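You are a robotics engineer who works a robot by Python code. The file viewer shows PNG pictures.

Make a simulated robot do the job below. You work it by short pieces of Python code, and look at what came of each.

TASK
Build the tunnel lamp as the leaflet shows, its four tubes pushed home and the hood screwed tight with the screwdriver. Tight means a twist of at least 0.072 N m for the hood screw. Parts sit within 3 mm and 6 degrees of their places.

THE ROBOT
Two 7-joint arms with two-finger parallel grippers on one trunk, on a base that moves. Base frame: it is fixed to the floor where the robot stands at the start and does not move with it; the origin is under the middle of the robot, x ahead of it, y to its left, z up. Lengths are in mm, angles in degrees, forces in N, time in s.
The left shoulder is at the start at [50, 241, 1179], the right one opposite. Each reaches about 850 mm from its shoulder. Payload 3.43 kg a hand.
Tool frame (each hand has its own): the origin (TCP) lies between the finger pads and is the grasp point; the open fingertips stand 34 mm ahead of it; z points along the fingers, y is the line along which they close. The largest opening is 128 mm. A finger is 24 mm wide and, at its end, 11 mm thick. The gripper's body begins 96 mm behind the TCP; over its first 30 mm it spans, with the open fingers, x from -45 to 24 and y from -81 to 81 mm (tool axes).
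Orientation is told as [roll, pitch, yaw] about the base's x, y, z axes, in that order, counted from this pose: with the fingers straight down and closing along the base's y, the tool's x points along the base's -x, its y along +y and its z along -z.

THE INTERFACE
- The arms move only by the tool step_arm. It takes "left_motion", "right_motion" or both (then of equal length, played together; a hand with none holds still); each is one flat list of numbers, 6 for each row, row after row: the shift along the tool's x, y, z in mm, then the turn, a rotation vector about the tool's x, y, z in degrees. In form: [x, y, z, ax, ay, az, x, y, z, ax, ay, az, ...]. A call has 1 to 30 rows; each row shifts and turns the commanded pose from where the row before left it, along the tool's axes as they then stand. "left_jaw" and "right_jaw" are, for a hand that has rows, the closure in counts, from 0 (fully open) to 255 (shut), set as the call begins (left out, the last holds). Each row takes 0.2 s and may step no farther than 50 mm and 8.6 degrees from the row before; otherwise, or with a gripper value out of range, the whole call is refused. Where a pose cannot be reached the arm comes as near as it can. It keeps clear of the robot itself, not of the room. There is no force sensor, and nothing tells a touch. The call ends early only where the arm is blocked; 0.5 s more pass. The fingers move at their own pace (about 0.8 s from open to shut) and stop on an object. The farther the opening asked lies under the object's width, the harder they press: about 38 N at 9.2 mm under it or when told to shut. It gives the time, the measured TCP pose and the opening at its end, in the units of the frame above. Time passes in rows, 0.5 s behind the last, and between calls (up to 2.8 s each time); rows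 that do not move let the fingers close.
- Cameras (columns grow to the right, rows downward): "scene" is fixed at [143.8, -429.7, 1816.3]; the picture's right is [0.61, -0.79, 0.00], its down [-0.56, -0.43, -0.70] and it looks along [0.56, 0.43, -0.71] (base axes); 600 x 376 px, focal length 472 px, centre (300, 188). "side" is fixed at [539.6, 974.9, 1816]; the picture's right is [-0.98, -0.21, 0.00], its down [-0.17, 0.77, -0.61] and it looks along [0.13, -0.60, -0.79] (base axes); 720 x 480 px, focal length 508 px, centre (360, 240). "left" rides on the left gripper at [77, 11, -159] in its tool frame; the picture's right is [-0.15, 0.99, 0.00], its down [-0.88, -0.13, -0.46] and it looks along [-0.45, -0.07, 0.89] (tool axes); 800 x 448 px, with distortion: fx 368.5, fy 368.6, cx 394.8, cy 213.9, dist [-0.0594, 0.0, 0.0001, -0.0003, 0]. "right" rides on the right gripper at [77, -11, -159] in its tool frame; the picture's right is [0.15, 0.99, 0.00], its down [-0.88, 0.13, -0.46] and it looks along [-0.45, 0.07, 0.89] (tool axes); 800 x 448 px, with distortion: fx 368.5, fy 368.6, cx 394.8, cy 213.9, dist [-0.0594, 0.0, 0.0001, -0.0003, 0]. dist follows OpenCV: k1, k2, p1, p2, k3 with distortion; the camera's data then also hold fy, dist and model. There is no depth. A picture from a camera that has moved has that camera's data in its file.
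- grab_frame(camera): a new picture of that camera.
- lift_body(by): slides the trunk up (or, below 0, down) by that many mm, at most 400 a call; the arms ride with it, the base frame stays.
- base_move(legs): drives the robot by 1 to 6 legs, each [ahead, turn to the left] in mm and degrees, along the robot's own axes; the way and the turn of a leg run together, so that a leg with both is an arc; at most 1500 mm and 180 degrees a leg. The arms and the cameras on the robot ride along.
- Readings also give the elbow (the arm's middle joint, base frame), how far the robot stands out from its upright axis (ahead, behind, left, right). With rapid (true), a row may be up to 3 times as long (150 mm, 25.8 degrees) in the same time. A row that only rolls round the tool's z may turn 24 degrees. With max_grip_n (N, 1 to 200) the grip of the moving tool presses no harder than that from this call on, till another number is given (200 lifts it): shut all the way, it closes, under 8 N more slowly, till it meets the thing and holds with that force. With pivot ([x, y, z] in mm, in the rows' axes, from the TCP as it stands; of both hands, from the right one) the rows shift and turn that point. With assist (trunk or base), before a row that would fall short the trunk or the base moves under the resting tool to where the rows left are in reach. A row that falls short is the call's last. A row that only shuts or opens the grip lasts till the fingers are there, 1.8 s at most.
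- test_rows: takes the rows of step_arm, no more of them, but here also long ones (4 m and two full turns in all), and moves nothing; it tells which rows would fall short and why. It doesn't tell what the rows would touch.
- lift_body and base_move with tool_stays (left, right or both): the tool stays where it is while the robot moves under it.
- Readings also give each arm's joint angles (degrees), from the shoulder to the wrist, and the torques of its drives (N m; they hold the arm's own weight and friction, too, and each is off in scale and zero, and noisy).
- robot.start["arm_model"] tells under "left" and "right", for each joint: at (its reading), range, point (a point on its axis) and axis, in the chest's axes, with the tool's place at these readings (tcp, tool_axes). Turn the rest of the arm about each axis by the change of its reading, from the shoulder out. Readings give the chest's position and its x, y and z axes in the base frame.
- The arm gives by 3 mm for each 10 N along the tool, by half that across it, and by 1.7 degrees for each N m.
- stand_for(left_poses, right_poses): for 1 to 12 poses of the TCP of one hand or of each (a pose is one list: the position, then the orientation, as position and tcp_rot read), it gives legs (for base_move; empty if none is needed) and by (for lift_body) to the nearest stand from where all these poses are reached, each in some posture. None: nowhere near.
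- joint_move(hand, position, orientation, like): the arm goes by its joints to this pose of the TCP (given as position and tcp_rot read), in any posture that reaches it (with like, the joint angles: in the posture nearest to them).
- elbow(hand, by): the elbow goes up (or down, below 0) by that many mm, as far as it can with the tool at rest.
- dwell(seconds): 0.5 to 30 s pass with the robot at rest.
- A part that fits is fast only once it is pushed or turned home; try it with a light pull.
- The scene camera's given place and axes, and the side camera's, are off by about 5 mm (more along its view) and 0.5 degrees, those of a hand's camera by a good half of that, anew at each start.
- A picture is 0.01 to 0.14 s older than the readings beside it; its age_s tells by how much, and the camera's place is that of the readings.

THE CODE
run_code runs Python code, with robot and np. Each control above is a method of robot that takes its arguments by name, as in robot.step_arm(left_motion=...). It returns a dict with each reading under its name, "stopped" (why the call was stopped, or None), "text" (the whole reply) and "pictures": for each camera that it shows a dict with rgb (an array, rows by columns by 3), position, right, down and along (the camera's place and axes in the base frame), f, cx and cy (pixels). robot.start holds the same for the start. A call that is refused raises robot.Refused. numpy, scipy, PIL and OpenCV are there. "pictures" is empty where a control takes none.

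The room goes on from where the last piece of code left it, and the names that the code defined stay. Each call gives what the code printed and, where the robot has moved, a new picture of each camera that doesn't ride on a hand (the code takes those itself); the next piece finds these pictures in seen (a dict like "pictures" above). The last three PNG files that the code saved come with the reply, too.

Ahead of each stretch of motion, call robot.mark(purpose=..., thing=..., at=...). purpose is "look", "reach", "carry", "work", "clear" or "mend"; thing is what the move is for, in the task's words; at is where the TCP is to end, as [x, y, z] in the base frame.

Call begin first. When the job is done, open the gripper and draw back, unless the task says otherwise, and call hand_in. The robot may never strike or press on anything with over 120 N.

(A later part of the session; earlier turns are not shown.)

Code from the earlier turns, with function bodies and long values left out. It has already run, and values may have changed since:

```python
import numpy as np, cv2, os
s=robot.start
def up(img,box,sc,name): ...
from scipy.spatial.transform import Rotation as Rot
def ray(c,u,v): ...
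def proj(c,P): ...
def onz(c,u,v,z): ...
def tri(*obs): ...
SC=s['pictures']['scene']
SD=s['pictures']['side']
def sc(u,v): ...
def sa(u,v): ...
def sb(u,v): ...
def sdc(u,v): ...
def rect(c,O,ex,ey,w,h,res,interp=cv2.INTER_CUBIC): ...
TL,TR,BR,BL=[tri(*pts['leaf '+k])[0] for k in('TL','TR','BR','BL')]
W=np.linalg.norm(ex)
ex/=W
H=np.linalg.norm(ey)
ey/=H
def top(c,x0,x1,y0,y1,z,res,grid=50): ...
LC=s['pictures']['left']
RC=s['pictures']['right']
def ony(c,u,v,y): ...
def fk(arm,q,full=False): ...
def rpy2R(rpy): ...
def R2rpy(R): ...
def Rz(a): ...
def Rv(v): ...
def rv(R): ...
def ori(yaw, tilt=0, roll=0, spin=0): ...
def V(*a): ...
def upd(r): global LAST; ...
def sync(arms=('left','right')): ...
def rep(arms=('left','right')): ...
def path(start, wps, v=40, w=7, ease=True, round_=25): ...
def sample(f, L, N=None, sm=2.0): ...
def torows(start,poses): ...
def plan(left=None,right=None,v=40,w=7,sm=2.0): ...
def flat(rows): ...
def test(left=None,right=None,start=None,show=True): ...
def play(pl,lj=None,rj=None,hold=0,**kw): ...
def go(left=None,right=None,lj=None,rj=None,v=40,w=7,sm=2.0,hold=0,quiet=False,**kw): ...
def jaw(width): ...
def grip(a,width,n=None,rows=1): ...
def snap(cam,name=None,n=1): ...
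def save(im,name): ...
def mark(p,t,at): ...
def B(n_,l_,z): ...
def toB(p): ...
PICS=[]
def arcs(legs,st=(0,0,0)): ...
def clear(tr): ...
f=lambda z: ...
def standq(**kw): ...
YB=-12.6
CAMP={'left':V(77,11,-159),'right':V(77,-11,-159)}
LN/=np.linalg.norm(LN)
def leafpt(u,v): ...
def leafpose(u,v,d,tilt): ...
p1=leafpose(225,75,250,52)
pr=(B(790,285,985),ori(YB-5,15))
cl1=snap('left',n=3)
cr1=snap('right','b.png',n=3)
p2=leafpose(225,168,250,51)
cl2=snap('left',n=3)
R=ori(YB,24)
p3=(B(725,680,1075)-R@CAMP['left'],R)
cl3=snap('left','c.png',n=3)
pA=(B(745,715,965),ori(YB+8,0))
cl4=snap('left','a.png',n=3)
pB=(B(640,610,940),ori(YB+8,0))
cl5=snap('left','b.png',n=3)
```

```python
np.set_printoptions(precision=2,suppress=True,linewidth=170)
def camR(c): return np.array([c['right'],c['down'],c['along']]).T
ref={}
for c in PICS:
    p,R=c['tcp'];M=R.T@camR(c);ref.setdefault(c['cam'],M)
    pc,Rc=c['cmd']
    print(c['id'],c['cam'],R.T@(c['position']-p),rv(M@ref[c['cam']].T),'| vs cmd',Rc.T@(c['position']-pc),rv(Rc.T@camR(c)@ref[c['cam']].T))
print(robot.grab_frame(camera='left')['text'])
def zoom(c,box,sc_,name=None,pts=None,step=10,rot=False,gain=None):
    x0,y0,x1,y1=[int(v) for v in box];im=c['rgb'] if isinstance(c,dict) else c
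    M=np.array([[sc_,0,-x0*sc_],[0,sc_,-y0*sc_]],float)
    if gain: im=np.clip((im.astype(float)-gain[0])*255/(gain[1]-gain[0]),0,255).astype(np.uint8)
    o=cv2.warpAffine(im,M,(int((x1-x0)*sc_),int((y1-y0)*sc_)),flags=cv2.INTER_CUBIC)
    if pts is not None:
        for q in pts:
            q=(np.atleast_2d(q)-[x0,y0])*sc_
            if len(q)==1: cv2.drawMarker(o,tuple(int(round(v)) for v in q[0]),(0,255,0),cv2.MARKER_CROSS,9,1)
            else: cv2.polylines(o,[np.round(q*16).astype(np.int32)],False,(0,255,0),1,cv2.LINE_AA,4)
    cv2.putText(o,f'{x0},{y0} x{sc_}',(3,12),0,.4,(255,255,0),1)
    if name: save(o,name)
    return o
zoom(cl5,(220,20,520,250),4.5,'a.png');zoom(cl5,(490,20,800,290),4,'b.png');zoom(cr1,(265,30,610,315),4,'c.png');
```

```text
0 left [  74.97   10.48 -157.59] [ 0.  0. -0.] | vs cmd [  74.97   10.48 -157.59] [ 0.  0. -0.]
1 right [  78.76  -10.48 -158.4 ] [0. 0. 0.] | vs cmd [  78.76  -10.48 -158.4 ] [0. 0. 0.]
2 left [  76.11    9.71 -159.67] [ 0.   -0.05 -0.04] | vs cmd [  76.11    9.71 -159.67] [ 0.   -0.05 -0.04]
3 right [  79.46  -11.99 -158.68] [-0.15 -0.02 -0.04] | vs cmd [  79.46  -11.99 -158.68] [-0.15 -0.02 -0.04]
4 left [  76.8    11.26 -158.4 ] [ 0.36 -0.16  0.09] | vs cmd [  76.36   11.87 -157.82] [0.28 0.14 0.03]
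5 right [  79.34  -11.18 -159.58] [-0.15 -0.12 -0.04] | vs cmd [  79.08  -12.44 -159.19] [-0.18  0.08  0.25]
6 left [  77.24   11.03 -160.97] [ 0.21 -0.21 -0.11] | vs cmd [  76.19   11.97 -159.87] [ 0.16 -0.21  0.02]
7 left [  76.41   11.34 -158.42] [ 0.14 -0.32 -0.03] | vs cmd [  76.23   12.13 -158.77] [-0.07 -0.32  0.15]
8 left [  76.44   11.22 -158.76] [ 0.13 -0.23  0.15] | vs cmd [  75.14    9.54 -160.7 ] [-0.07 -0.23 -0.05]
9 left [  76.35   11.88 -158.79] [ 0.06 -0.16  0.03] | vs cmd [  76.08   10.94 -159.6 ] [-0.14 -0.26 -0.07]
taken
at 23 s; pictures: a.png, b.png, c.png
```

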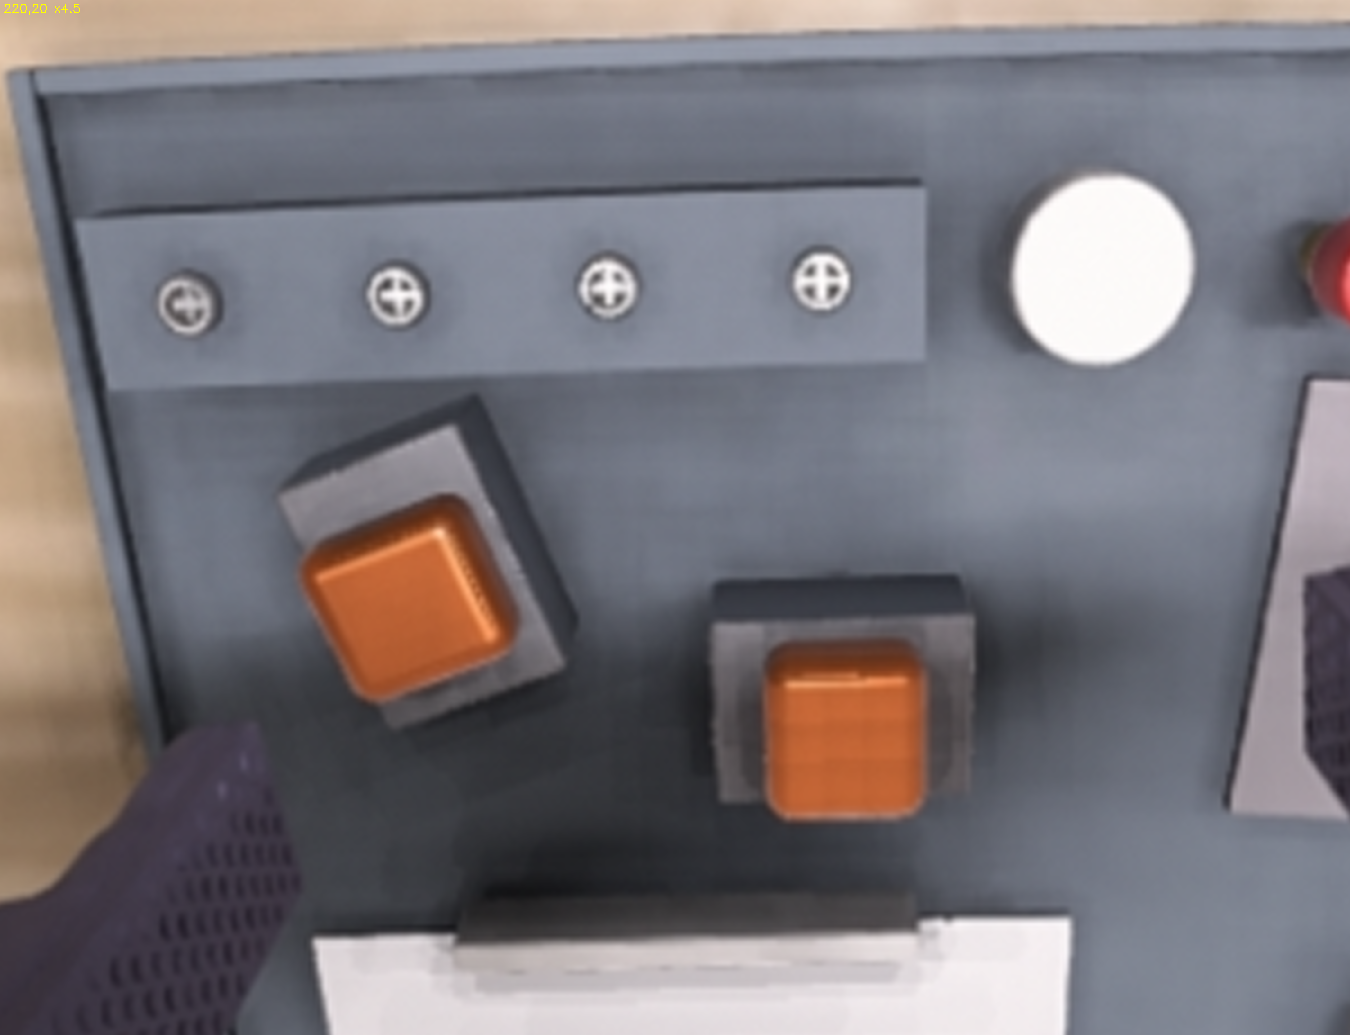

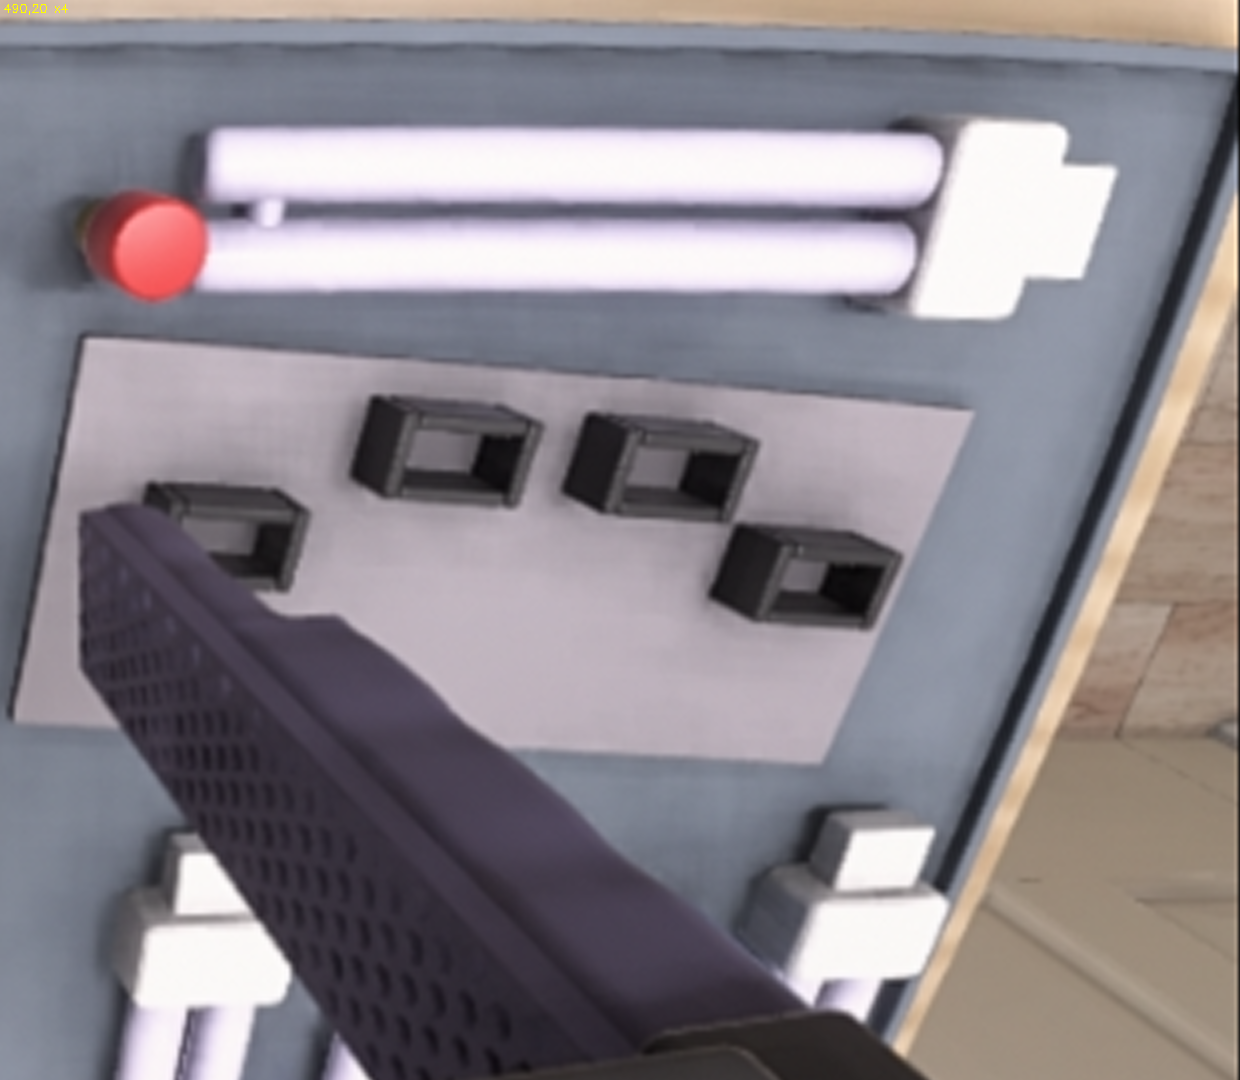

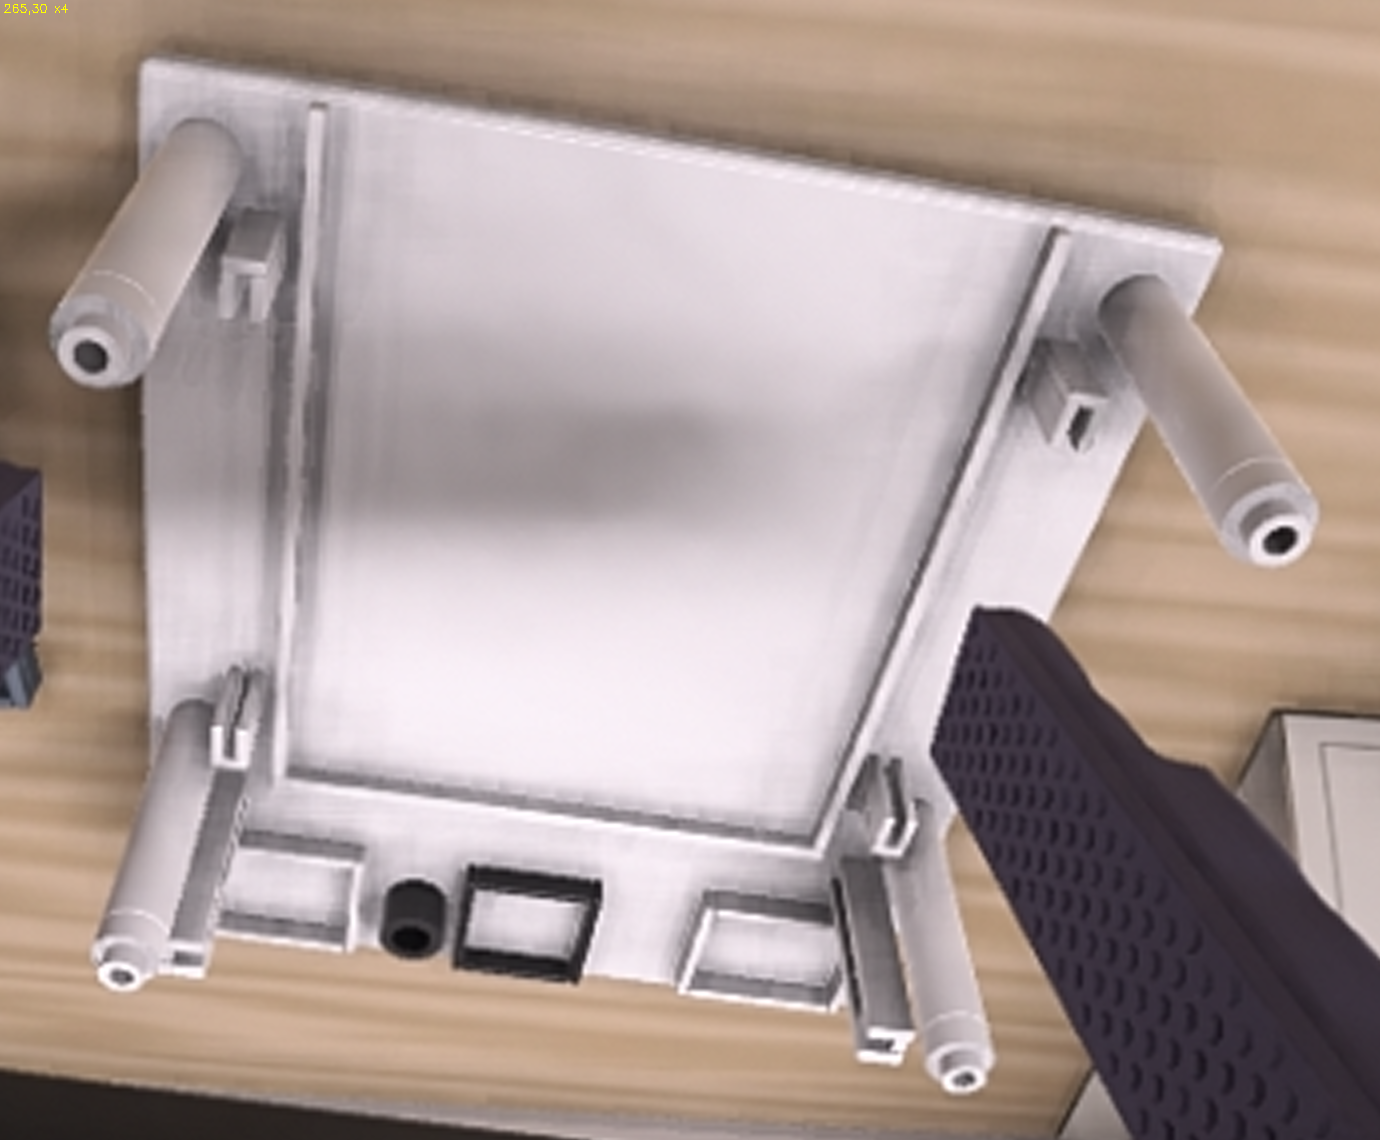

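```python
lib2=r'''
MOUNT0={}
for a in('left','right'):
    cs=[c for c in PICS if c['cam']==a]
    MOUNT0[a]=(np.mean([c['tcp'][1].T@(c['position']-c['tcp'][0]) for c in cs],0),Rot.from_matrix([c['tcp'][1].T@camR(c) for c in cs]).mean().as_matrix())
def withpose(c,p,R):
    d=dict(c);d['position']=p;d['right'],d['down'],d['along']=R.T;return d
def toolcam(c):
    p,R=MOUNT0[c['cam']];m=CAL[c['cam']]
    return withpose(c,p+R@m[:3],R@Rv(m[3:]))
def gmask(c):
    m=np.full(c['rgb'].shape[:2],255,np.uint8)
    if c['cam'] not in('left','right'): return m
    body={'left':[(0,448),(40,420),(55,400),(100,332),(680,272),(740,292),(800,360),(800,448)],'right':[(0,448),(0,340),(10,320),(75,260),(700,330),(800,448)]}[c['cam']]
    cv2.fillPoly(m,[np.array(body,np.int32)],0)
    tc=toolcam(c);w=c['w']/2
    for sg in(1,-1):
        P=[(x,sg*(w+y),z) for x in(-16,16) for y,z in((-4,39),(15,39),(-4,-90),(28,-90))]
        cv2.fillConvexPoly(m,cv2.convexHull(proj(tc,P).astype(np.int32)),0)
    return m
def cal(c,own=True):
    R=camR(c);p=np.array(c['position'],float);m=CAL[c['cam']]
    p,R=p+R@m[:3],R@Rv(m[3:])
    if own and c.get('id') in PCOR:
        d=PCOR[c['id']];p,R=p+R@d[:3],R@Rv(d[3:])
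    return withpose(c,p,R)
def gray(im): return cv2.cvtColor(im,cv2.COLOR_RGB2GRAY).astype(np.float32)
def matchplane(cs,O,ex,ey,w,h,res,hs=12,sr=10,nmax=300,thr=.9,q=.02,md=12):
    G=[];M=[];ks=[cal(c) for c in cs];O=np.array(O,float)
    for c,k in zip(cs,ks):
        xs=(np.arange(int(w*res))+.5)/res;ys=(np.arange(int(h*res))+.5)/res;X,Y=np.meshgrid(xs,ys)
        P=O+X.reshape(-1,1)*ex+Y.reshape(-1,1)*ey
        d=(P-k['position']);zz=d@k['along'];ok=(zz>0.55*np.linalg.norm(d,axis=1)).reshape(X.shape)
        uv=proj(k,P).astype(np.float32).reshape(X.shape+(2,))
        g=cv2.remap(gray(c['rgb']),uv[...,0],uv[...,1],cv2.INTER_CUBIC);G.append(cv2.GaussianBlur(g,(0,0),1.0)-cv2.GaussianBlur(g,(0,0),6))
        m=cv2.remap(gmask(c),uv[...,0],uv[...,1],cv2.INTER_NEAREST)*ok
        M.append(cv2.erode(m.astype(np.uint8),np.ones((2*hs+7,2*hs+7),np.uint8),borderValue=0))
    out=[];taken=np.full(G[0].shape,255,np.uint8);b=hs+sr+1
    taken[:b]=0;taken[-b:]=0;taken[:,:b]=0;taken[:,-b:]=0
    for i in range(len(cs)-1):
        f=cv2.goodFeaturesToTrack(G[i],nmax,q,md,mask=M[i]&taken,blockSize=9)
        if f is None: continue
        for x,y in f[:,0].astype(int):
            T=G[i][y-hs:y+hs+1,x-hs:x+hs+1];tr=[(i,x,y)]
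            for j in range(len(cs)):
                if j==i or not M[j][y,x]: continue
                r=cv2.matchTemplate(G[j][y-hs-sr:y+hs+sr+1,x-hs-sr:x+hs+sr+1],T,cv2.TM_CCOEFF_NORMED)
                _,mx,_,(a,b_)=cv2.minMaxLoc(r)
                if mx<thr or min(a,b_)<1 or max(a,b_)>2*sr-1: continue
                gx=(r[b_,a+1]-r[b_,a-1])/2;gy=(r[b_+1,a]-r[b_-1,a])/2
                Hh=np.array([[r[b_,a+1]+r[b_,a-1]-2*mx,(r[b_+1,a+1]+r[b_-1,a-1]-r[b_+1,a-1]-r[b_-1,a+1])/4],[0,r[b_+1,a]+r[b_-1,a]-2*mx]]);Hh[1,0]=Hh[0,1]
                if np.linalg.eigvalsh(Hh)[1]>-0.02: continue
                dd=-np.linalg.solve(Hh,[gx,gy])
                if abs(dd).max()<1: tr.append((j,x+a-sr+dd[0],y+b_-sr+dd[1]))
            if len(tr)>1:
                cv2.circle(taken,(int(x),int(y)),md,0,-1)
                out.append([(cs[j]['id'],*proj(ks[j],O+(a+.5)/res*ex+(b_+.5)/res*ey)[0]) for j,a,b_ in tr])
    return out
'''
open('lib2.py','w').write(lib2);CAL={k:np.zeros(6) for k in('left','right','scene','side')};PCOR={};exec(lib2)
for nm,c in(('scene',SC),('side',SD),('left',LC),('right',RC)):
    c=dict(c);c['cam']=nm;c['id']=len(PICS);c['w']=128
    if nm in('left','right'): c['tcp']=(V(*s[nm+'_position']),rpy2R(s[nm+'_tcp_rot']));c['cmd']=c['tcp']
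    PICS.append(c)
SC,SD,LC,RC=PICS[10:14]
print(MOUNT0)
T1=matchplane([PICS[6],PICS[4],PICS[7],PICS[5],PICS[8]],TL-ex*10-ey*10,ex,ey,W+30,H+20,1.5,sr=14,thr=.85)
from collections import Counter
print(len(T1),Counter(tuple(sorted(o[0] for o in t)) for t in T1))
T2=matchplane([PICS[i] for i in(12,13,0,1,2,3)],[900,1500,0],V(0,-1,0),V(-1,0,0),2200,900,.35,sr=8,thr=.85)
print(len(T2),Counter(tuple(sorted(o[0] for o in t)) for t in T2))
zoom(cl4,(130,0,660,285),2.8,'a.png');
```

```text
{'left': (array([  76.33,   10.99, -158.94]), array([[-0.15, -0.88, -0.45],
       [ 0.99, -0.13, -0.07],
       [ 0.  , -0.46,  0.89]])), 'right': (array([  79.19,  -11.22, -158.89]), array([[ 0.15, -0.88, -0.45],
       [ 0.99,  0.13,  0.07],
       [-0.  , -0.46,  0.89]]))}
88 Counter({(4, 6): 62, (6, 7): 26})
86 Counter({(1, 12, 13): 16, (12, 13): 12, (0, 12): 9, (0, 1, 3, 13): 9, (1, 3): 9, (0, 1, 3, 12, 13): 7, (0, 1, 12, 13): 5, (1, 13): 5, (1, 3, 12, 13): 3, (2, 12, 13): 2, (0, 13): 2, (0, 3, 12, 13): 1, (0, 2, 12): 1, (0, 12, 13): 1, (0, 2, 13): 1, (0, 1, 3, 12): 1, (1, 12): 1, (0, 2): 1})
at 23 s; pictures: a.png
```

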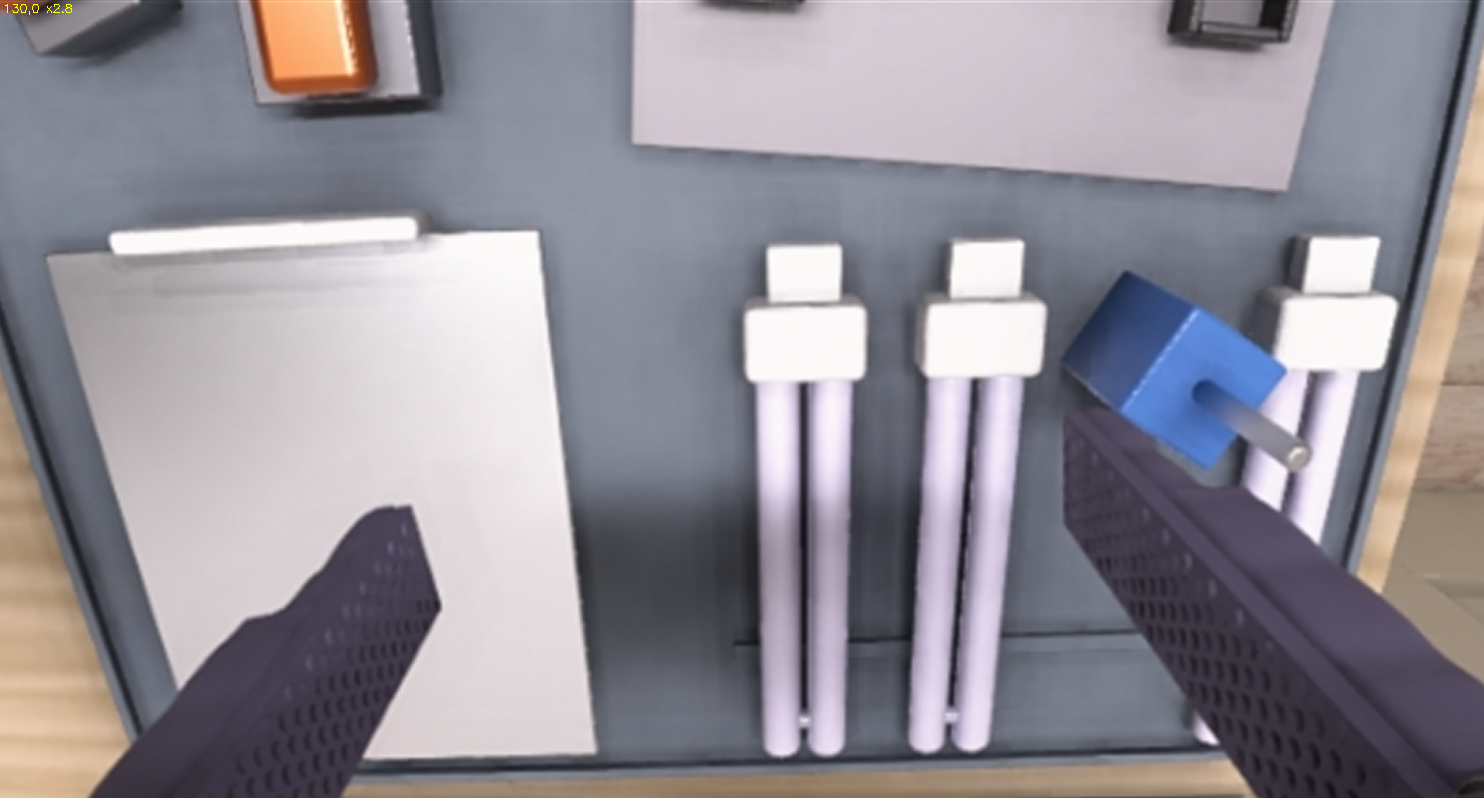

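```python
lib3=r'''
import scipy.sparse as sp, scipy.sparse.linalg as spl
def _proj(p,R,K,P):
    d=np.einsum('nji,nj->ni',R,P-p);x=d[:,0]/d[:,2];y=d[:,1]/d[:,2];r2=x*x+y*y;g=1+K[:,4]*r2
    x,y=x*g+2*K[:,5]*x*y+K[:,6]*(r2+2*x*x),y*g+K[:,5]*(r2+2*y*y)+2*K[:,6]*x*y
    return np.stack([K[:,2]+K[:,0]*x,K[:,3]+K[:,1]*y],1)
def Kof(c):
    d=c.get('dist',[0]*5);return [c['f'],c.get('fy',c['f']),c['cx'],c['cy'],d[0],d[2],d[3]]
CAMS=['left','right','scene','side']
def ba(tracks,sp_=.7,sr_=.1,it=12,show=True,zfix=None,commit=True):
    # tracks: name -> list of (picture id,u,v[,sigma])
    names=[k for k,t in tracks.items() if len(t)>1]
    ob=[(i,o[0],o[1],o[2],o[3] if len(o)>3 else .35) for i,k in enumerate(names) for o in tracks[k]]
    pi=np.array([o[0] for o in ob]);ids=sorted({o[1] for o in ob});ci=np.array([ids.index(o[1]) for o in ob])
    uv=np.array([o[2:4] for o in ob]);sg=np.array([o[4] for o in ob])
    mi=np.array([CAMS.index(PICS[i]['cam']) for i in ids])[ci]
    p0=np.array([PICS[i]['position'] for i in ids],float)[ci];Rr=np.array([Rot.from_matrix(camR(PICS[i])).as_matrix() for i in ids])[ci];K=np.array([Kof(PICS[i]) for i in ids])[ci]
    M=np.array([CAL[c] for c in CAMS]);D=np.array([PCOR.get(i,np.zeros(6)) for i in ids])
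    X=np.array([tri(*[(cal(PICS[o[0]]),o[1],o[2]) for o in tracks[k]])[0] for k in names])
    def f(m,d,x):
        p=p0+np.einsum('nij,nj->ni',Rr,m[:,:3]);R=Rr@Rot.from_rotvec(np.radians(m[:,3:])).as_matrix()
        p=p+np.einsum('nij,nj->ni',R,d[:,:3]);R=R@Rot.from_rotvec(np.radians(d[:,3:])).as_matrix()
        return (_proj(p,R,K,x)-uv)/sg[:,None]
    nm,nd=24,6*len(ids);N=nm+nd+3*len(X)
    pw=np.r_[np.tile([1/2.,1/2.,1/3.,1/.25,1/.25,1/.25],2),np.tile([1/4.,1/4.,1/8.,1/.4,1/.4,1/.4],2),
        np.concatenate([[1/sp_]*3+[1/sr_]*3 if PICS[i]['cam'] in('left','right') else [1e3]*6 for i in ids]),np.zeros(3*len(X))]
    for k in range(it):
        m,d,x=M[mi],D[ci],X[pi];r=f(m,d,x);e=np.linalg.norm(r,axis=1)
        w=np.ones(len(e)) if k<1 else 1/np.sqrt(1+(e/(2.0 if k>3 else 8))**2)
        I=[];J=[];Vv=[]
        for blk,(arr,off) in enumerate(((m,6*mi),(d,nm+6*ci),(x,nm+nd+3*pi))):
            for j in range(arr.shape[1]):
                a=[m,d,x];b=arr.copy();b[:,j]+=1e-4;a[blk]=b;g=(f(*a)-r)/1e-4*w[:,None]
                for t in(0,1): I.append(2*np.arange(len(r))+t);J.append(off+j);Vv.append(g[:,t])
        A=sp.csr_matrix((np.concatenate(Vv),(np.concatenate(I),np.concatenate(J))),shape=(2*len(r),N))
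        z=np.r_[M.ravel(),D.ravel(),X.ravel()];Hs=(A.T@A+sp.diags(pw**2+1e-7)).tocsc()
        lu=spl.splu(Hs);z=z-lu.solve(A.T@(r*w[:,None]).ravel()+pw**2*z)
        M=z[:nm].reshape(4,6);D=z[nm:nm+nd].reshape(-1,6);X=z[nm+nd:].reshape(-1,3)
    r=f(M[mi],D[ci],X[pi]);e=np.linalg.norm(r,axis=1)
    if commit:
        for i,c in enumerate(CAMS): CAL[c]=M[i].copy()
        for i,c in enumerate(ids): PCOR[c]=D[i].copy()
        PT.update({k:X[i] for i,k in enumerate(names)})
    if show:
        sd=np.sqrt([lu.solve(np.eye(1,N,j)[0])[j] for j in range(24)]).reshape(4,6)
        for i,c in enumerate(CAMS): print(c,M[i],'+-',sd[i])
        if show>1:
            for i,c in enumerate(ids): print(' ',c,PICS[c]['cam'],D[i],'n',(ci==i).sum(),'med px %.2f'%np.median((e*sg)[ci==i]))
        print('bad',[(names[pi[j]],ids[ci[j]],round(e[j]*sg[j],1)) for j in np.where(e>3.5)[0] if not names[pi[j]].startswith('_')],'auto bad',sum(e>3.5))
    return M,D
def Z(c,x0,y0,sc_,sig=.5):
    def add(**kw):
        for k,(u,v) in kw.items():
            t=TRK.setdefault(k,[]);t[:]=[o for o in t if o[0]!=c['id']];t.append((c['id'],x0+u/sc_,y0+v/sc_,sig))
    return add
def addauto(T,tag,sig=.3):
    for k in [k for k in TRK if k.startswith('_'+tag+'_')]: del TRK[k]
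    for i,t in enumerate(T): TRK[f'_{tag}_{i}']=[(*o,sig) for o in t]
'''
open('lib3.py','w').write(lib3);exec(lib3);TRK={};PT={}
addauto(T1,'leaf');addauto(T2,'floor')
Z(cl4,130,0,2.8)(sl_a=(48,256),sl_b=(539,231),wall_c=(633,143),wall_d=(1288,190),t1a=(767,244),t3a=(1304,237),t3b=(1380,237),ch1c=(257,104),ch1d=(423,99),ch2c=(38,54),tim=(1297,456),sl_d=(597,753))
Z(cl5,220,20,4.5)(sl_a=(313,939),sl_b=(1072,917),wall_c=(1231,811),ch1c=(721,802),ch1d=(969,796),ch2c=(394,728))
Z(cl5,490,20,4)(wall_d=(824,765),t3a=(850,828),t3b=(935,826))
ba(TRK,show=2);
for k,v in PT.items():
    if k[0]!='_':print(k,toB(v))
F=np.array([v for k,v in PT.items() if k.startswith('_floor')]);print(np.percentile(F[:,2],[10,50,90]))
zoom(PICS[2],(170,100,520,330),4,'a.png');zoom(PICS[3],(540,120,800,345),4,'b.png');zoom(cl3,(0,0,740,300),2,'c.png');
```

```text
left [-0.59  0.21 -0.25 -0.18  0.22  0.11] +- [1.79 1.84 1.74 0.15 0.15 0.13]
right [ 0.76 -0.23  0.31  0.27 -0.04 -0.01] +- [1.79 1.85 2.18 0.15 0.15 0.13]
scene [0. 0. 0. 0. 0. 0.] +- [4.  4.  8.  0.4 0.4 0.4]
side [0. 0. 0. 0. 0. 0.] +- [4.  4.  8.  0.4 0.4 0.4]
  0 left [ 0.14 -0.16  0.31 -0.01 -0.02 -0.06] n 38 med px 0.09
  1 right [-0.19  0.1  -0.11 -0.03 -0.   -0.  ] n 56 med px 0.05
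  2 left [ 0.13  0.1   0.04 -0.06  0.04  0.03] n 5 med px 0.07
  3 right [-0.16 -0.02 -0.    0.   -0.04 -0.02] n 30 med px 0.05
  4 left [ 0.41  0.07 -0.37  0.01  0.05 -0.03] n 62 med px 0.01
  6 left [ 0.   -0.16  0.42  0.01 -0.02  0.04] n 88 med px 0.02
  7 left [-0.41  0.06 -0.06 -0.01 -0.04  0.01] n 26 med px 0.02
  8 left [-0.02  0.05 -0.14  0.    0.   -0.02] n 9 med px 0.17
  9 left [ 0.02 -0.05  0.14  0.   -0.01  0.02] n 9 med px 0.19
  12 left [-0.33  0.12 -0.35  0.02  0.03  0.02] n 59 med px 0.07
  13 right [ 0.45 -0.11  0.13  0.07  0.03  0.02] n 64 med px 0.07
bad [] auto bad 1
sl_a [709.85 525.47 840.5 ]
sl_b [706.46 661.57 841.35]
wall_c [685.08 687.5  842.55]
wall_d [695.78 858.73 843.23]
t3a [706.2  861.4  851.92]
t3b [706.23 882.43 850.84]
ch1c [673.63 600.53 861.52]
ch1d [673.65 639.93 860.1 ]
ch2c [660.53 550.05 861.75]
[ 1.18  4.03 43.25]
at 23 s; pictures: a.png, b.png, c.png
```

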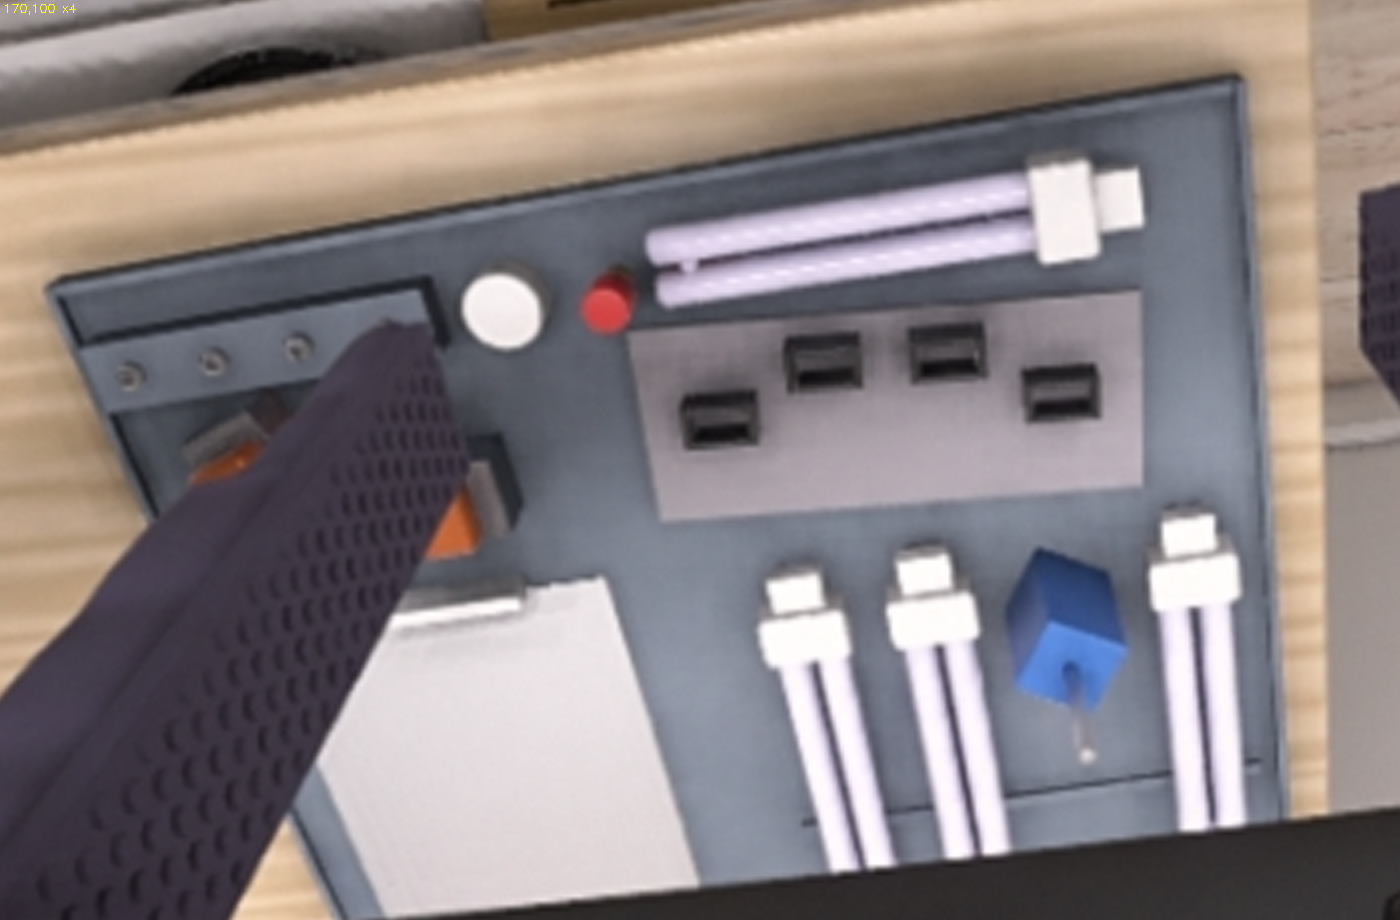

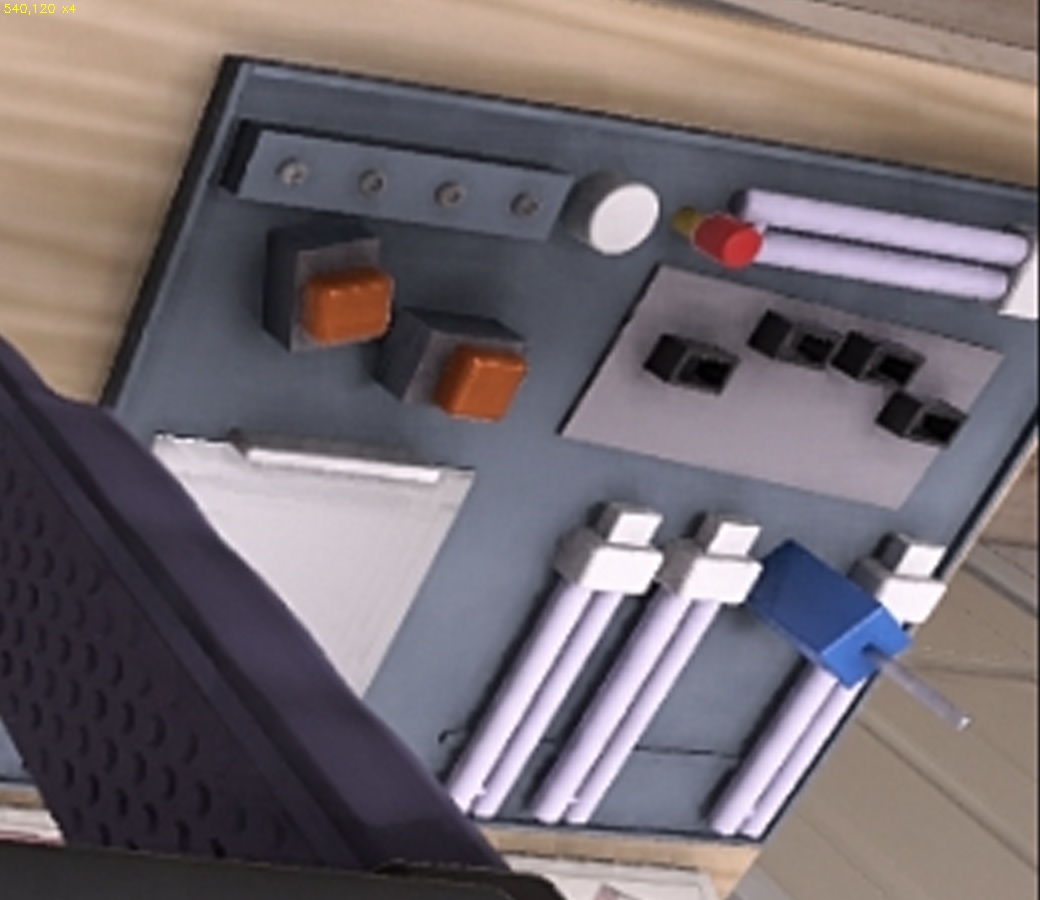

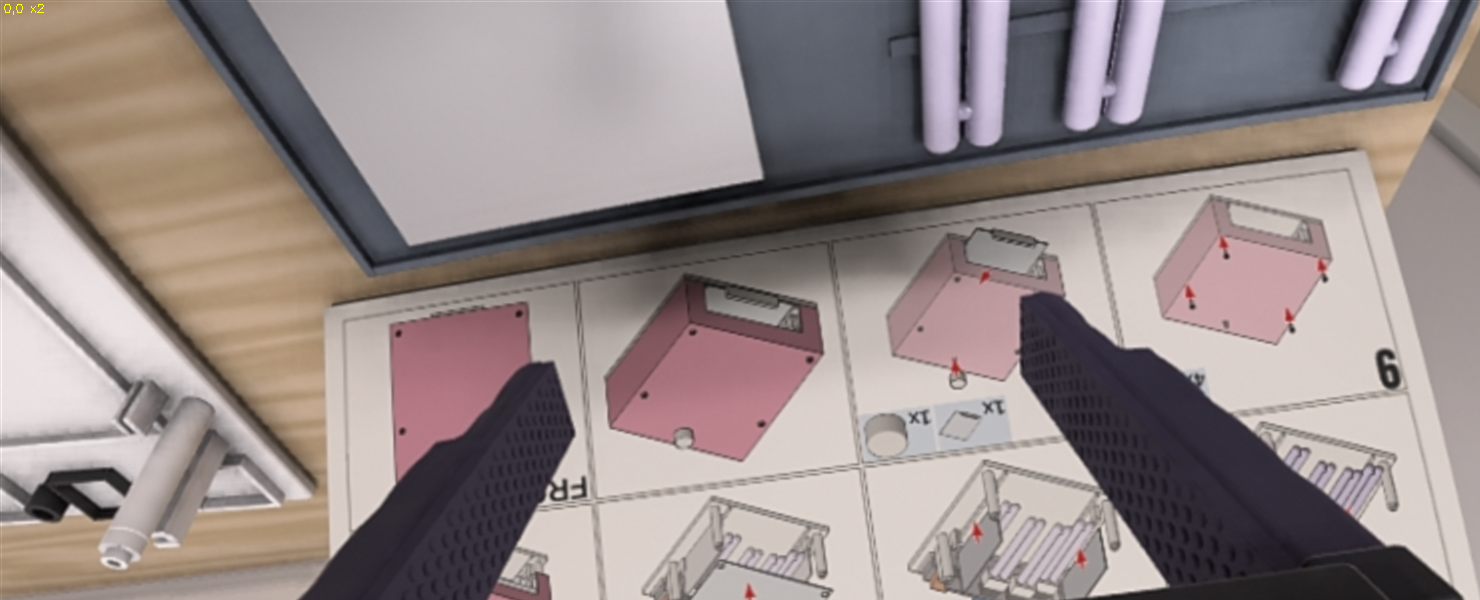

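```python
Z(PICS[2],170,100,4)(wall_a=(629,333),wall_b=(1141,291),wall_c=(661,521),wall_d=(1143,485),sl_b=(603,576),tim=(1087,754),scr1=(129,377),scr2=(212,362),scr3=(296,348),knob=(501,311),red=(605,310),trNL=(1243,77),trNR=(47,287))
Z(PICS[3],540,120,4)(wall_a=(662,265),wall_b=(1004,353),wall_c=(561,433),wall_d=(897,509),sl_b=(474,470),sl_a=(156,436),tim=(964,721),scr1=(293,173),scr2=(373,183),scr3=(451,195),scr4=(527,205),knob=(624,219),red=(743,247),trNR=(239,60),ch2c=(291,350),ch1c=(403,402))
Z(cl5,220,20,4.5)(scr1=(187,305),scr2=(396,296),scr3=(607,288),scr4=(821,282),knob=(1103,270),wall_a=(1310,379),trNR=(8,73))
Z(cl5,490,20,4)(wall_b=(975,411),red=(160,247))
Z(cl3,0,0,2)(sl_c=(410,245),sl_d=(763,180),pFL=(117,561),bFL=(314,493),trFR=(372,270))
Z(cr1,265,30,4)(pNR=(90,355),pNL=(1279,538),pFR=(121,975),pFL=(963,1078),bNR=(141,64),bNL=(1222,245))
zoom(PICS[3],(150,100,530,330),3.6,'a.png');zoom(cr1,(560,0,800,400),2.5,'b.png')
im=np.hstack([zoom(PICS[8],(0,160,130,410),4),zoom(PICS[1],(200,170,400,320),4)[:1000].repeat(1,0).copy() if 0 else np.pad(zoom(PICS[1],(200,170,400,320),4),((0,400),(0,0),(0,0)))]);save(im,'c.png')
```

```text
at 23 s; pictures: a.png, b.png, c.png
```

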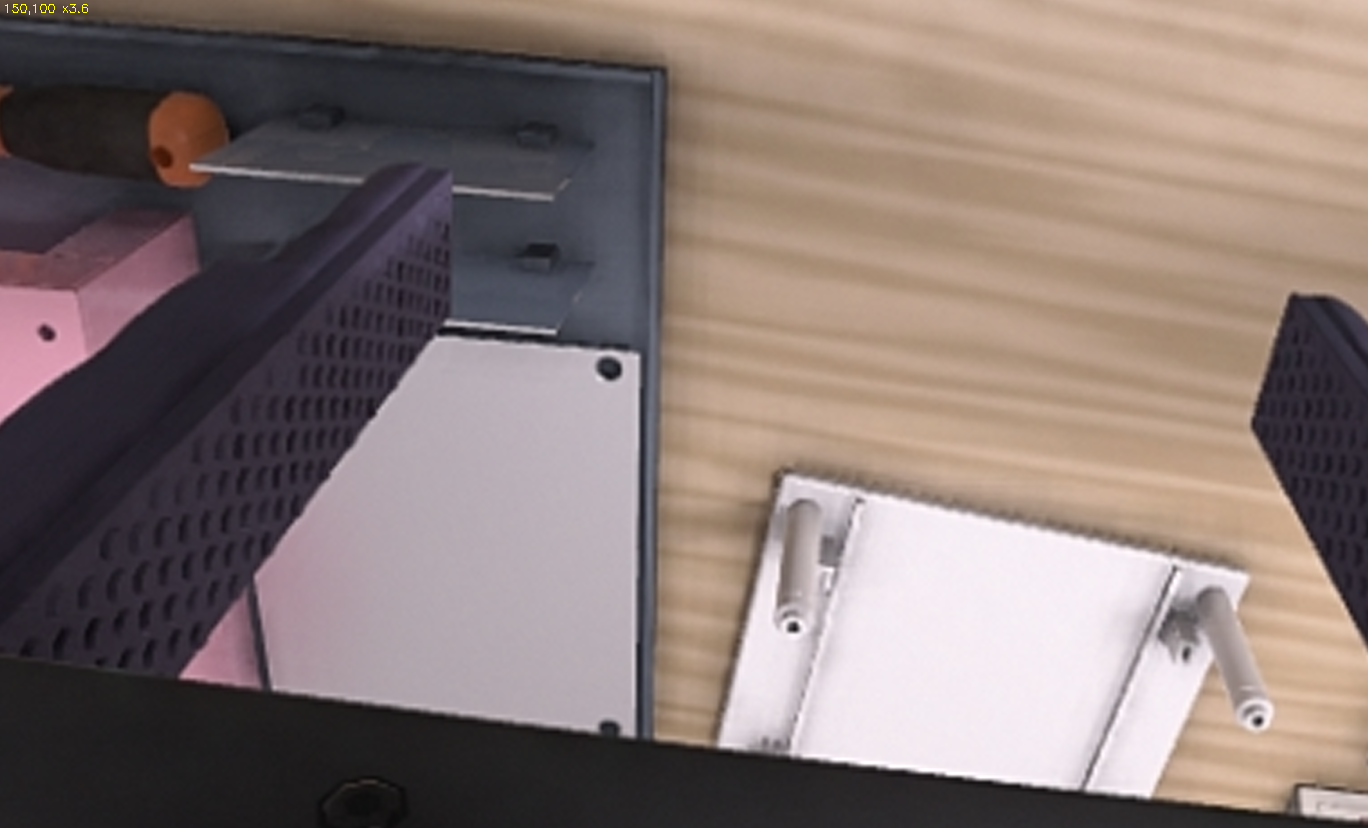

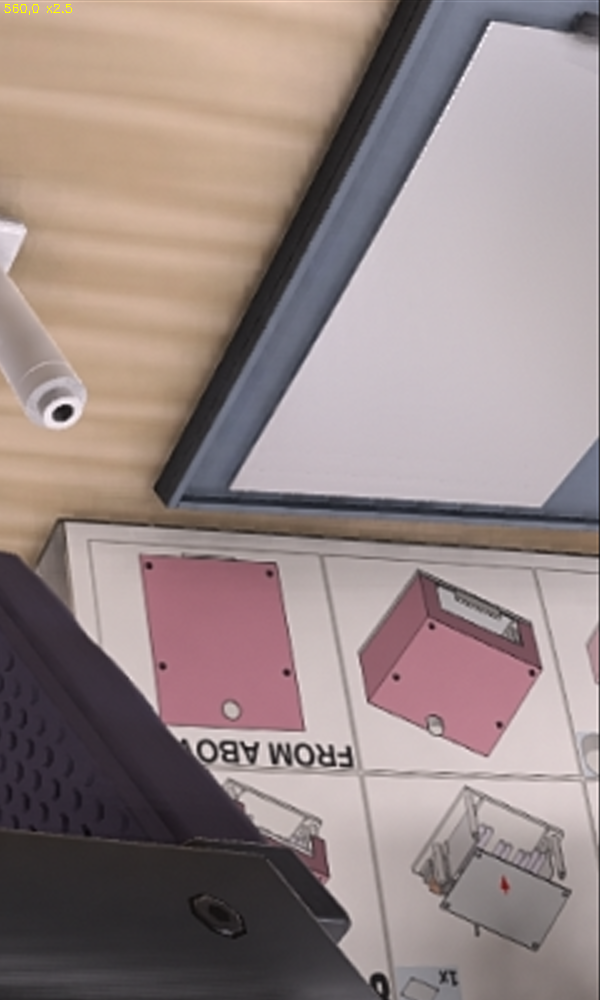

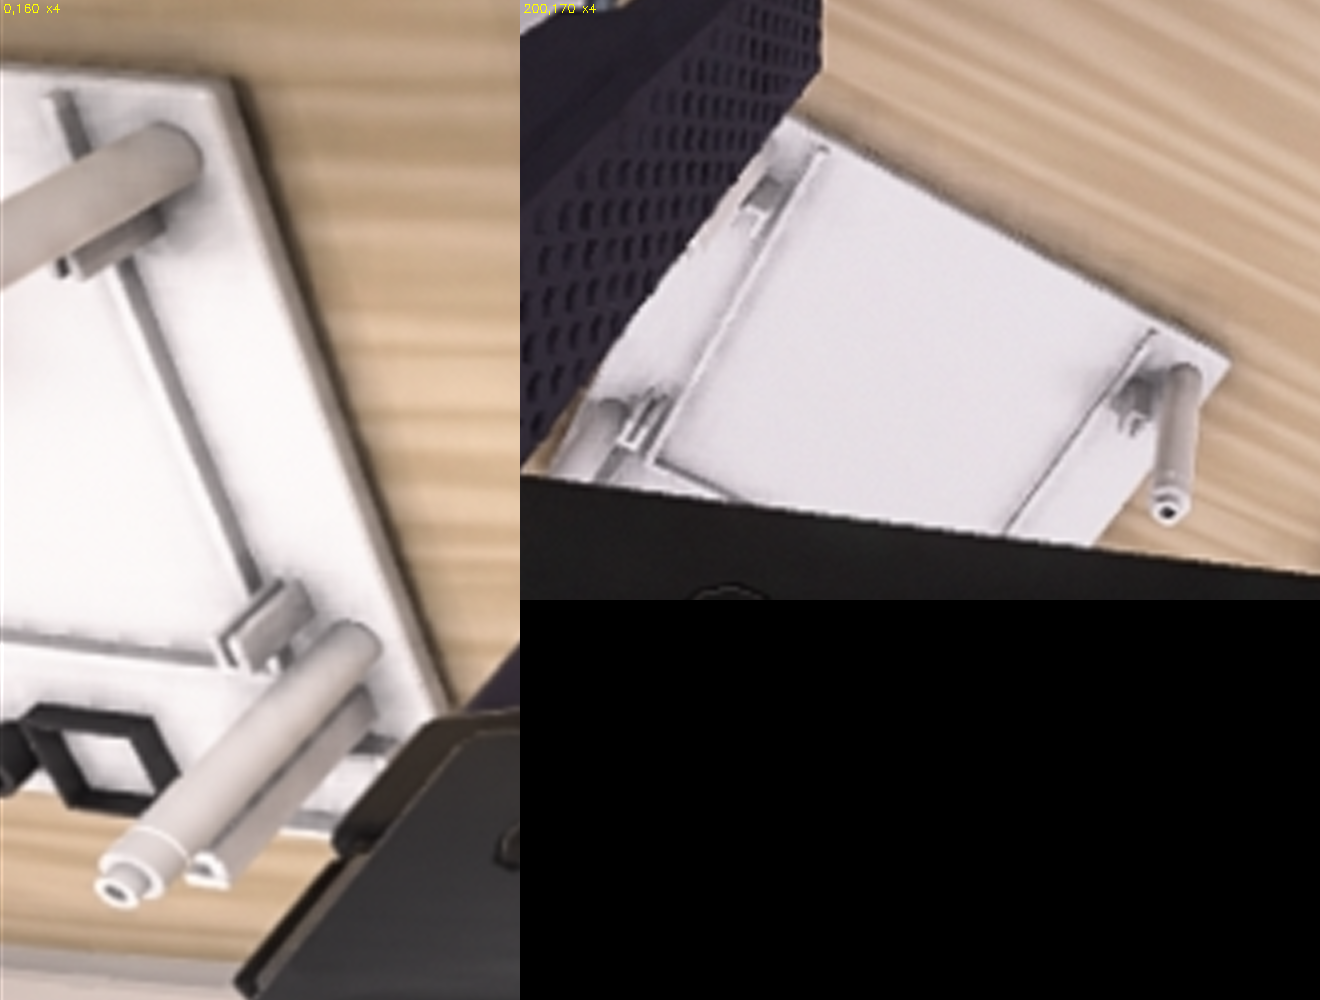

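```python
Z(PICS[3],150,100,3.6)(pNR=(793,626),pNL=(1257,720),bNR=(782,476),bNL=(1250,575),rfNL=(609,369),hdNL=(46,332))
Z(cr1,560,0,2.5)(sl_a=(490,21),sl_c=(230,488),sl_d=(545,506))
Z(cl4,0,160,4)(pFL=(118,892),bNL=(214,90))
Z(PICS[1],200,170,4)(pNL=(1168-520,513),bNL=(1230-520,363))
o=-.375
Z(SC,110+o,10+o,4,.6)(pNL=(666,640),pNR=(816,803),pFL=(833,567),pFR=(990,715),knob=(249,645),red=(221,605),tim=(287,386),sl_c=(652,589),sl_d=(546,502),sl_a=(474,680),sl_b=(381,594))
Z(SD,200+o,30+o,4,.6)(pNL=(374,689),pNR=(539,501),pFL=(181,600),pFR=(354,427),hdNL=(811,297),hdNR=(889,154),hdFL=(620,249),hdFR=(711,114),hdT=(596,163),rfNL=(674,529),rfFL=(431,461),rfNR=(746,398),rfFR=(514,339))
Z(SD,120+o,220+o,4,.6)(knob=(804,468),red=(771,518),tim=(355,570),sl_a=(732,213),sl_b=(618,407),sl_c=(486,123),sl_d=(355,303),wall_a=(741,522),wall_b=(555,815),wall_c=(626,462),wall_d=(429,743),scr1=(908,271),scr2=(885,314),scr3=(861,359),scr4=(837,404))
Z(SC,260+o,190+o,4,.6)(hdNL=(420,428),hdNR=(698,667),hdFL=(586,284),hdFR=(860,492),hdT=(775,326),rfNL=(232,282),rfFL=(426,133))
ba(TRK,show=2);
for k,v in PT.items():
    if k[0]!='_':print(k,toB(v))
def fingers(c,ww=None):
    tc=toolcam(c);w=(c['w'] if ww is None else ww)/2
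    return [proj(tc,[(12,sg*w,-60),(12,sg*w,34),(-12,sg*w,34),(-12,sg*w,-60)]) for sg in(1,-1)]
a=np.hstack([zoom(cl4,(220,150,320,250),6,pts=fingers(cl4)),zoom(cl4,(480,120,580,220),6,pts=fingers(cl4))])
b=np.hstack([zoom(cr1,(220,120,320,220),6,pts=fingers(cr1)),zoom(cr1,(480,150,580,250),6,pts=fingers(cr1))])
save(np.vstack([a,b]),'a.png')
```

```text
left [ 0.04 -0.48 -0.12 -0.24  0.31  0.05] +- [1.41 1.29 1.2  0.1  0.1  0.1 ]
right [ 0.65  1.41  1.22  0.22  0.   -0.08] +- [1.41 1.25 1.25 0.11 0.11 0.1 ]
scene [-1.87 -0.7  -5.73  0.25 -0.17 -0.34] +- [3.25 3.4  4.43 0.15 0.15 0.15]
side [ 1.18 -2.81 -0.17  0.05 -0.01  0.11] +- [3.13 3.09 2.9  0.15 0.16 0.14]
  0 left [ 0.18 -0.04  0.27 -0.05 -0.01 -0.07] n 38 med px 0.10
  1 right [-0.12 -0.06 -0.   -0.04  0.01 -0.  ] n 58 med px 0.05
  2 left [ 0.52  0.35  0.12 -0.07  0.08  0.01] n 17 med px 0.20
  3 right [-0.08  0.28 -0.3   0.01 -0.01 -0.02] n 52 med px 0.09
  4 left [ 0.39  0.1  -0.44  0.01  0.04 -0.03] n 62 med px 0.01
  5 right [-0.04  0.11  0.32 -0.02 -0.02  0.  ] n 9 med px 0.13
  6 left [-0.13 -0.13  0.47  0.01 -0.03  0.04] n 88 med px 0.02
  7 left [-0.49 -0.09 -0.53  0.01 -0.08 -0.01] n 29 med px 0.03
  8 left [-0.18 -0.24  0.02  0.05  0.03 -0.02] n 13 med px 0.16
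  9 left [ 0.09 -0.16  0.25  0.02 -0.01  0.06] n 18 med px 0.19
  10 scene [-0. -0. -0.  0. -0. -0.] n 18 med px 0.20
  11 side [ 0. -0. -0.  0. -0.  0.] n 26 med px 0.32
  12 left [-0.37  0.14 -0.16 -0.01  0.03  0.02] n 59 med px 0.07
  13 right [ 0.31 -0.16  0.05  0.08  0.03  0.01] n 64 med px 0.07
bad [] auto bad 1
sl_a [709.25 527.19 841.04]
sl_b [705.92 662.42 840.7 ]
wall_c [684.39 688.49 842.63]
wall_d [694.86 859.36 843.44]
t3a [705.14 861.76 852.52]
t3b [705.13 882.69 851.5 ]
ch1c [673.17 601.58 861.03]
ch1d [673.09 640.98 859.94]
ch2c [660.19 550.85 860.63]
tim [735.89 825.2  935.11]
sl_d [871.65 667.05 843.91]
wall_a [611.63 692.88 842.13]
wall_b [621.78 863.62 842.9 ]
scr1 [597.4  527.1  855.39]
scr2 [596.63 557.08 855.34]
scr3 [595.95 587.01 855.54]
knob [593.99 657.09 854.33]
red [593.01 694.13 868.52]
trNR [566.5  501.54 841.15]
scr4 [595.42 617.22 854.99]
sl_c [875.56 531.44 842.02]
pFL [939.44 388.57 924.42]
pNR [777.63 219.38 924.21]
pNL [796.08 402.78 923.52]
pFR [920.36 205.78 924.68]
bNR [763.03 208.6  839.39]
bNL [782.68 416.66 840.19]
rfNL [720.09 134.54 848.82]
hdNL [697.39 -44.74 923.3 ]
hdNR [ 708.04 -229.43  923.86]
hdFL [841.01 -38.08 925.03]
hdFR [ 850.84 -221.46  924.37]
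hdT [ 902.41 -126.16  924.6 ]
rfFL [903.03 144.37 850.22]
at 23 s; pictures: a.png
```

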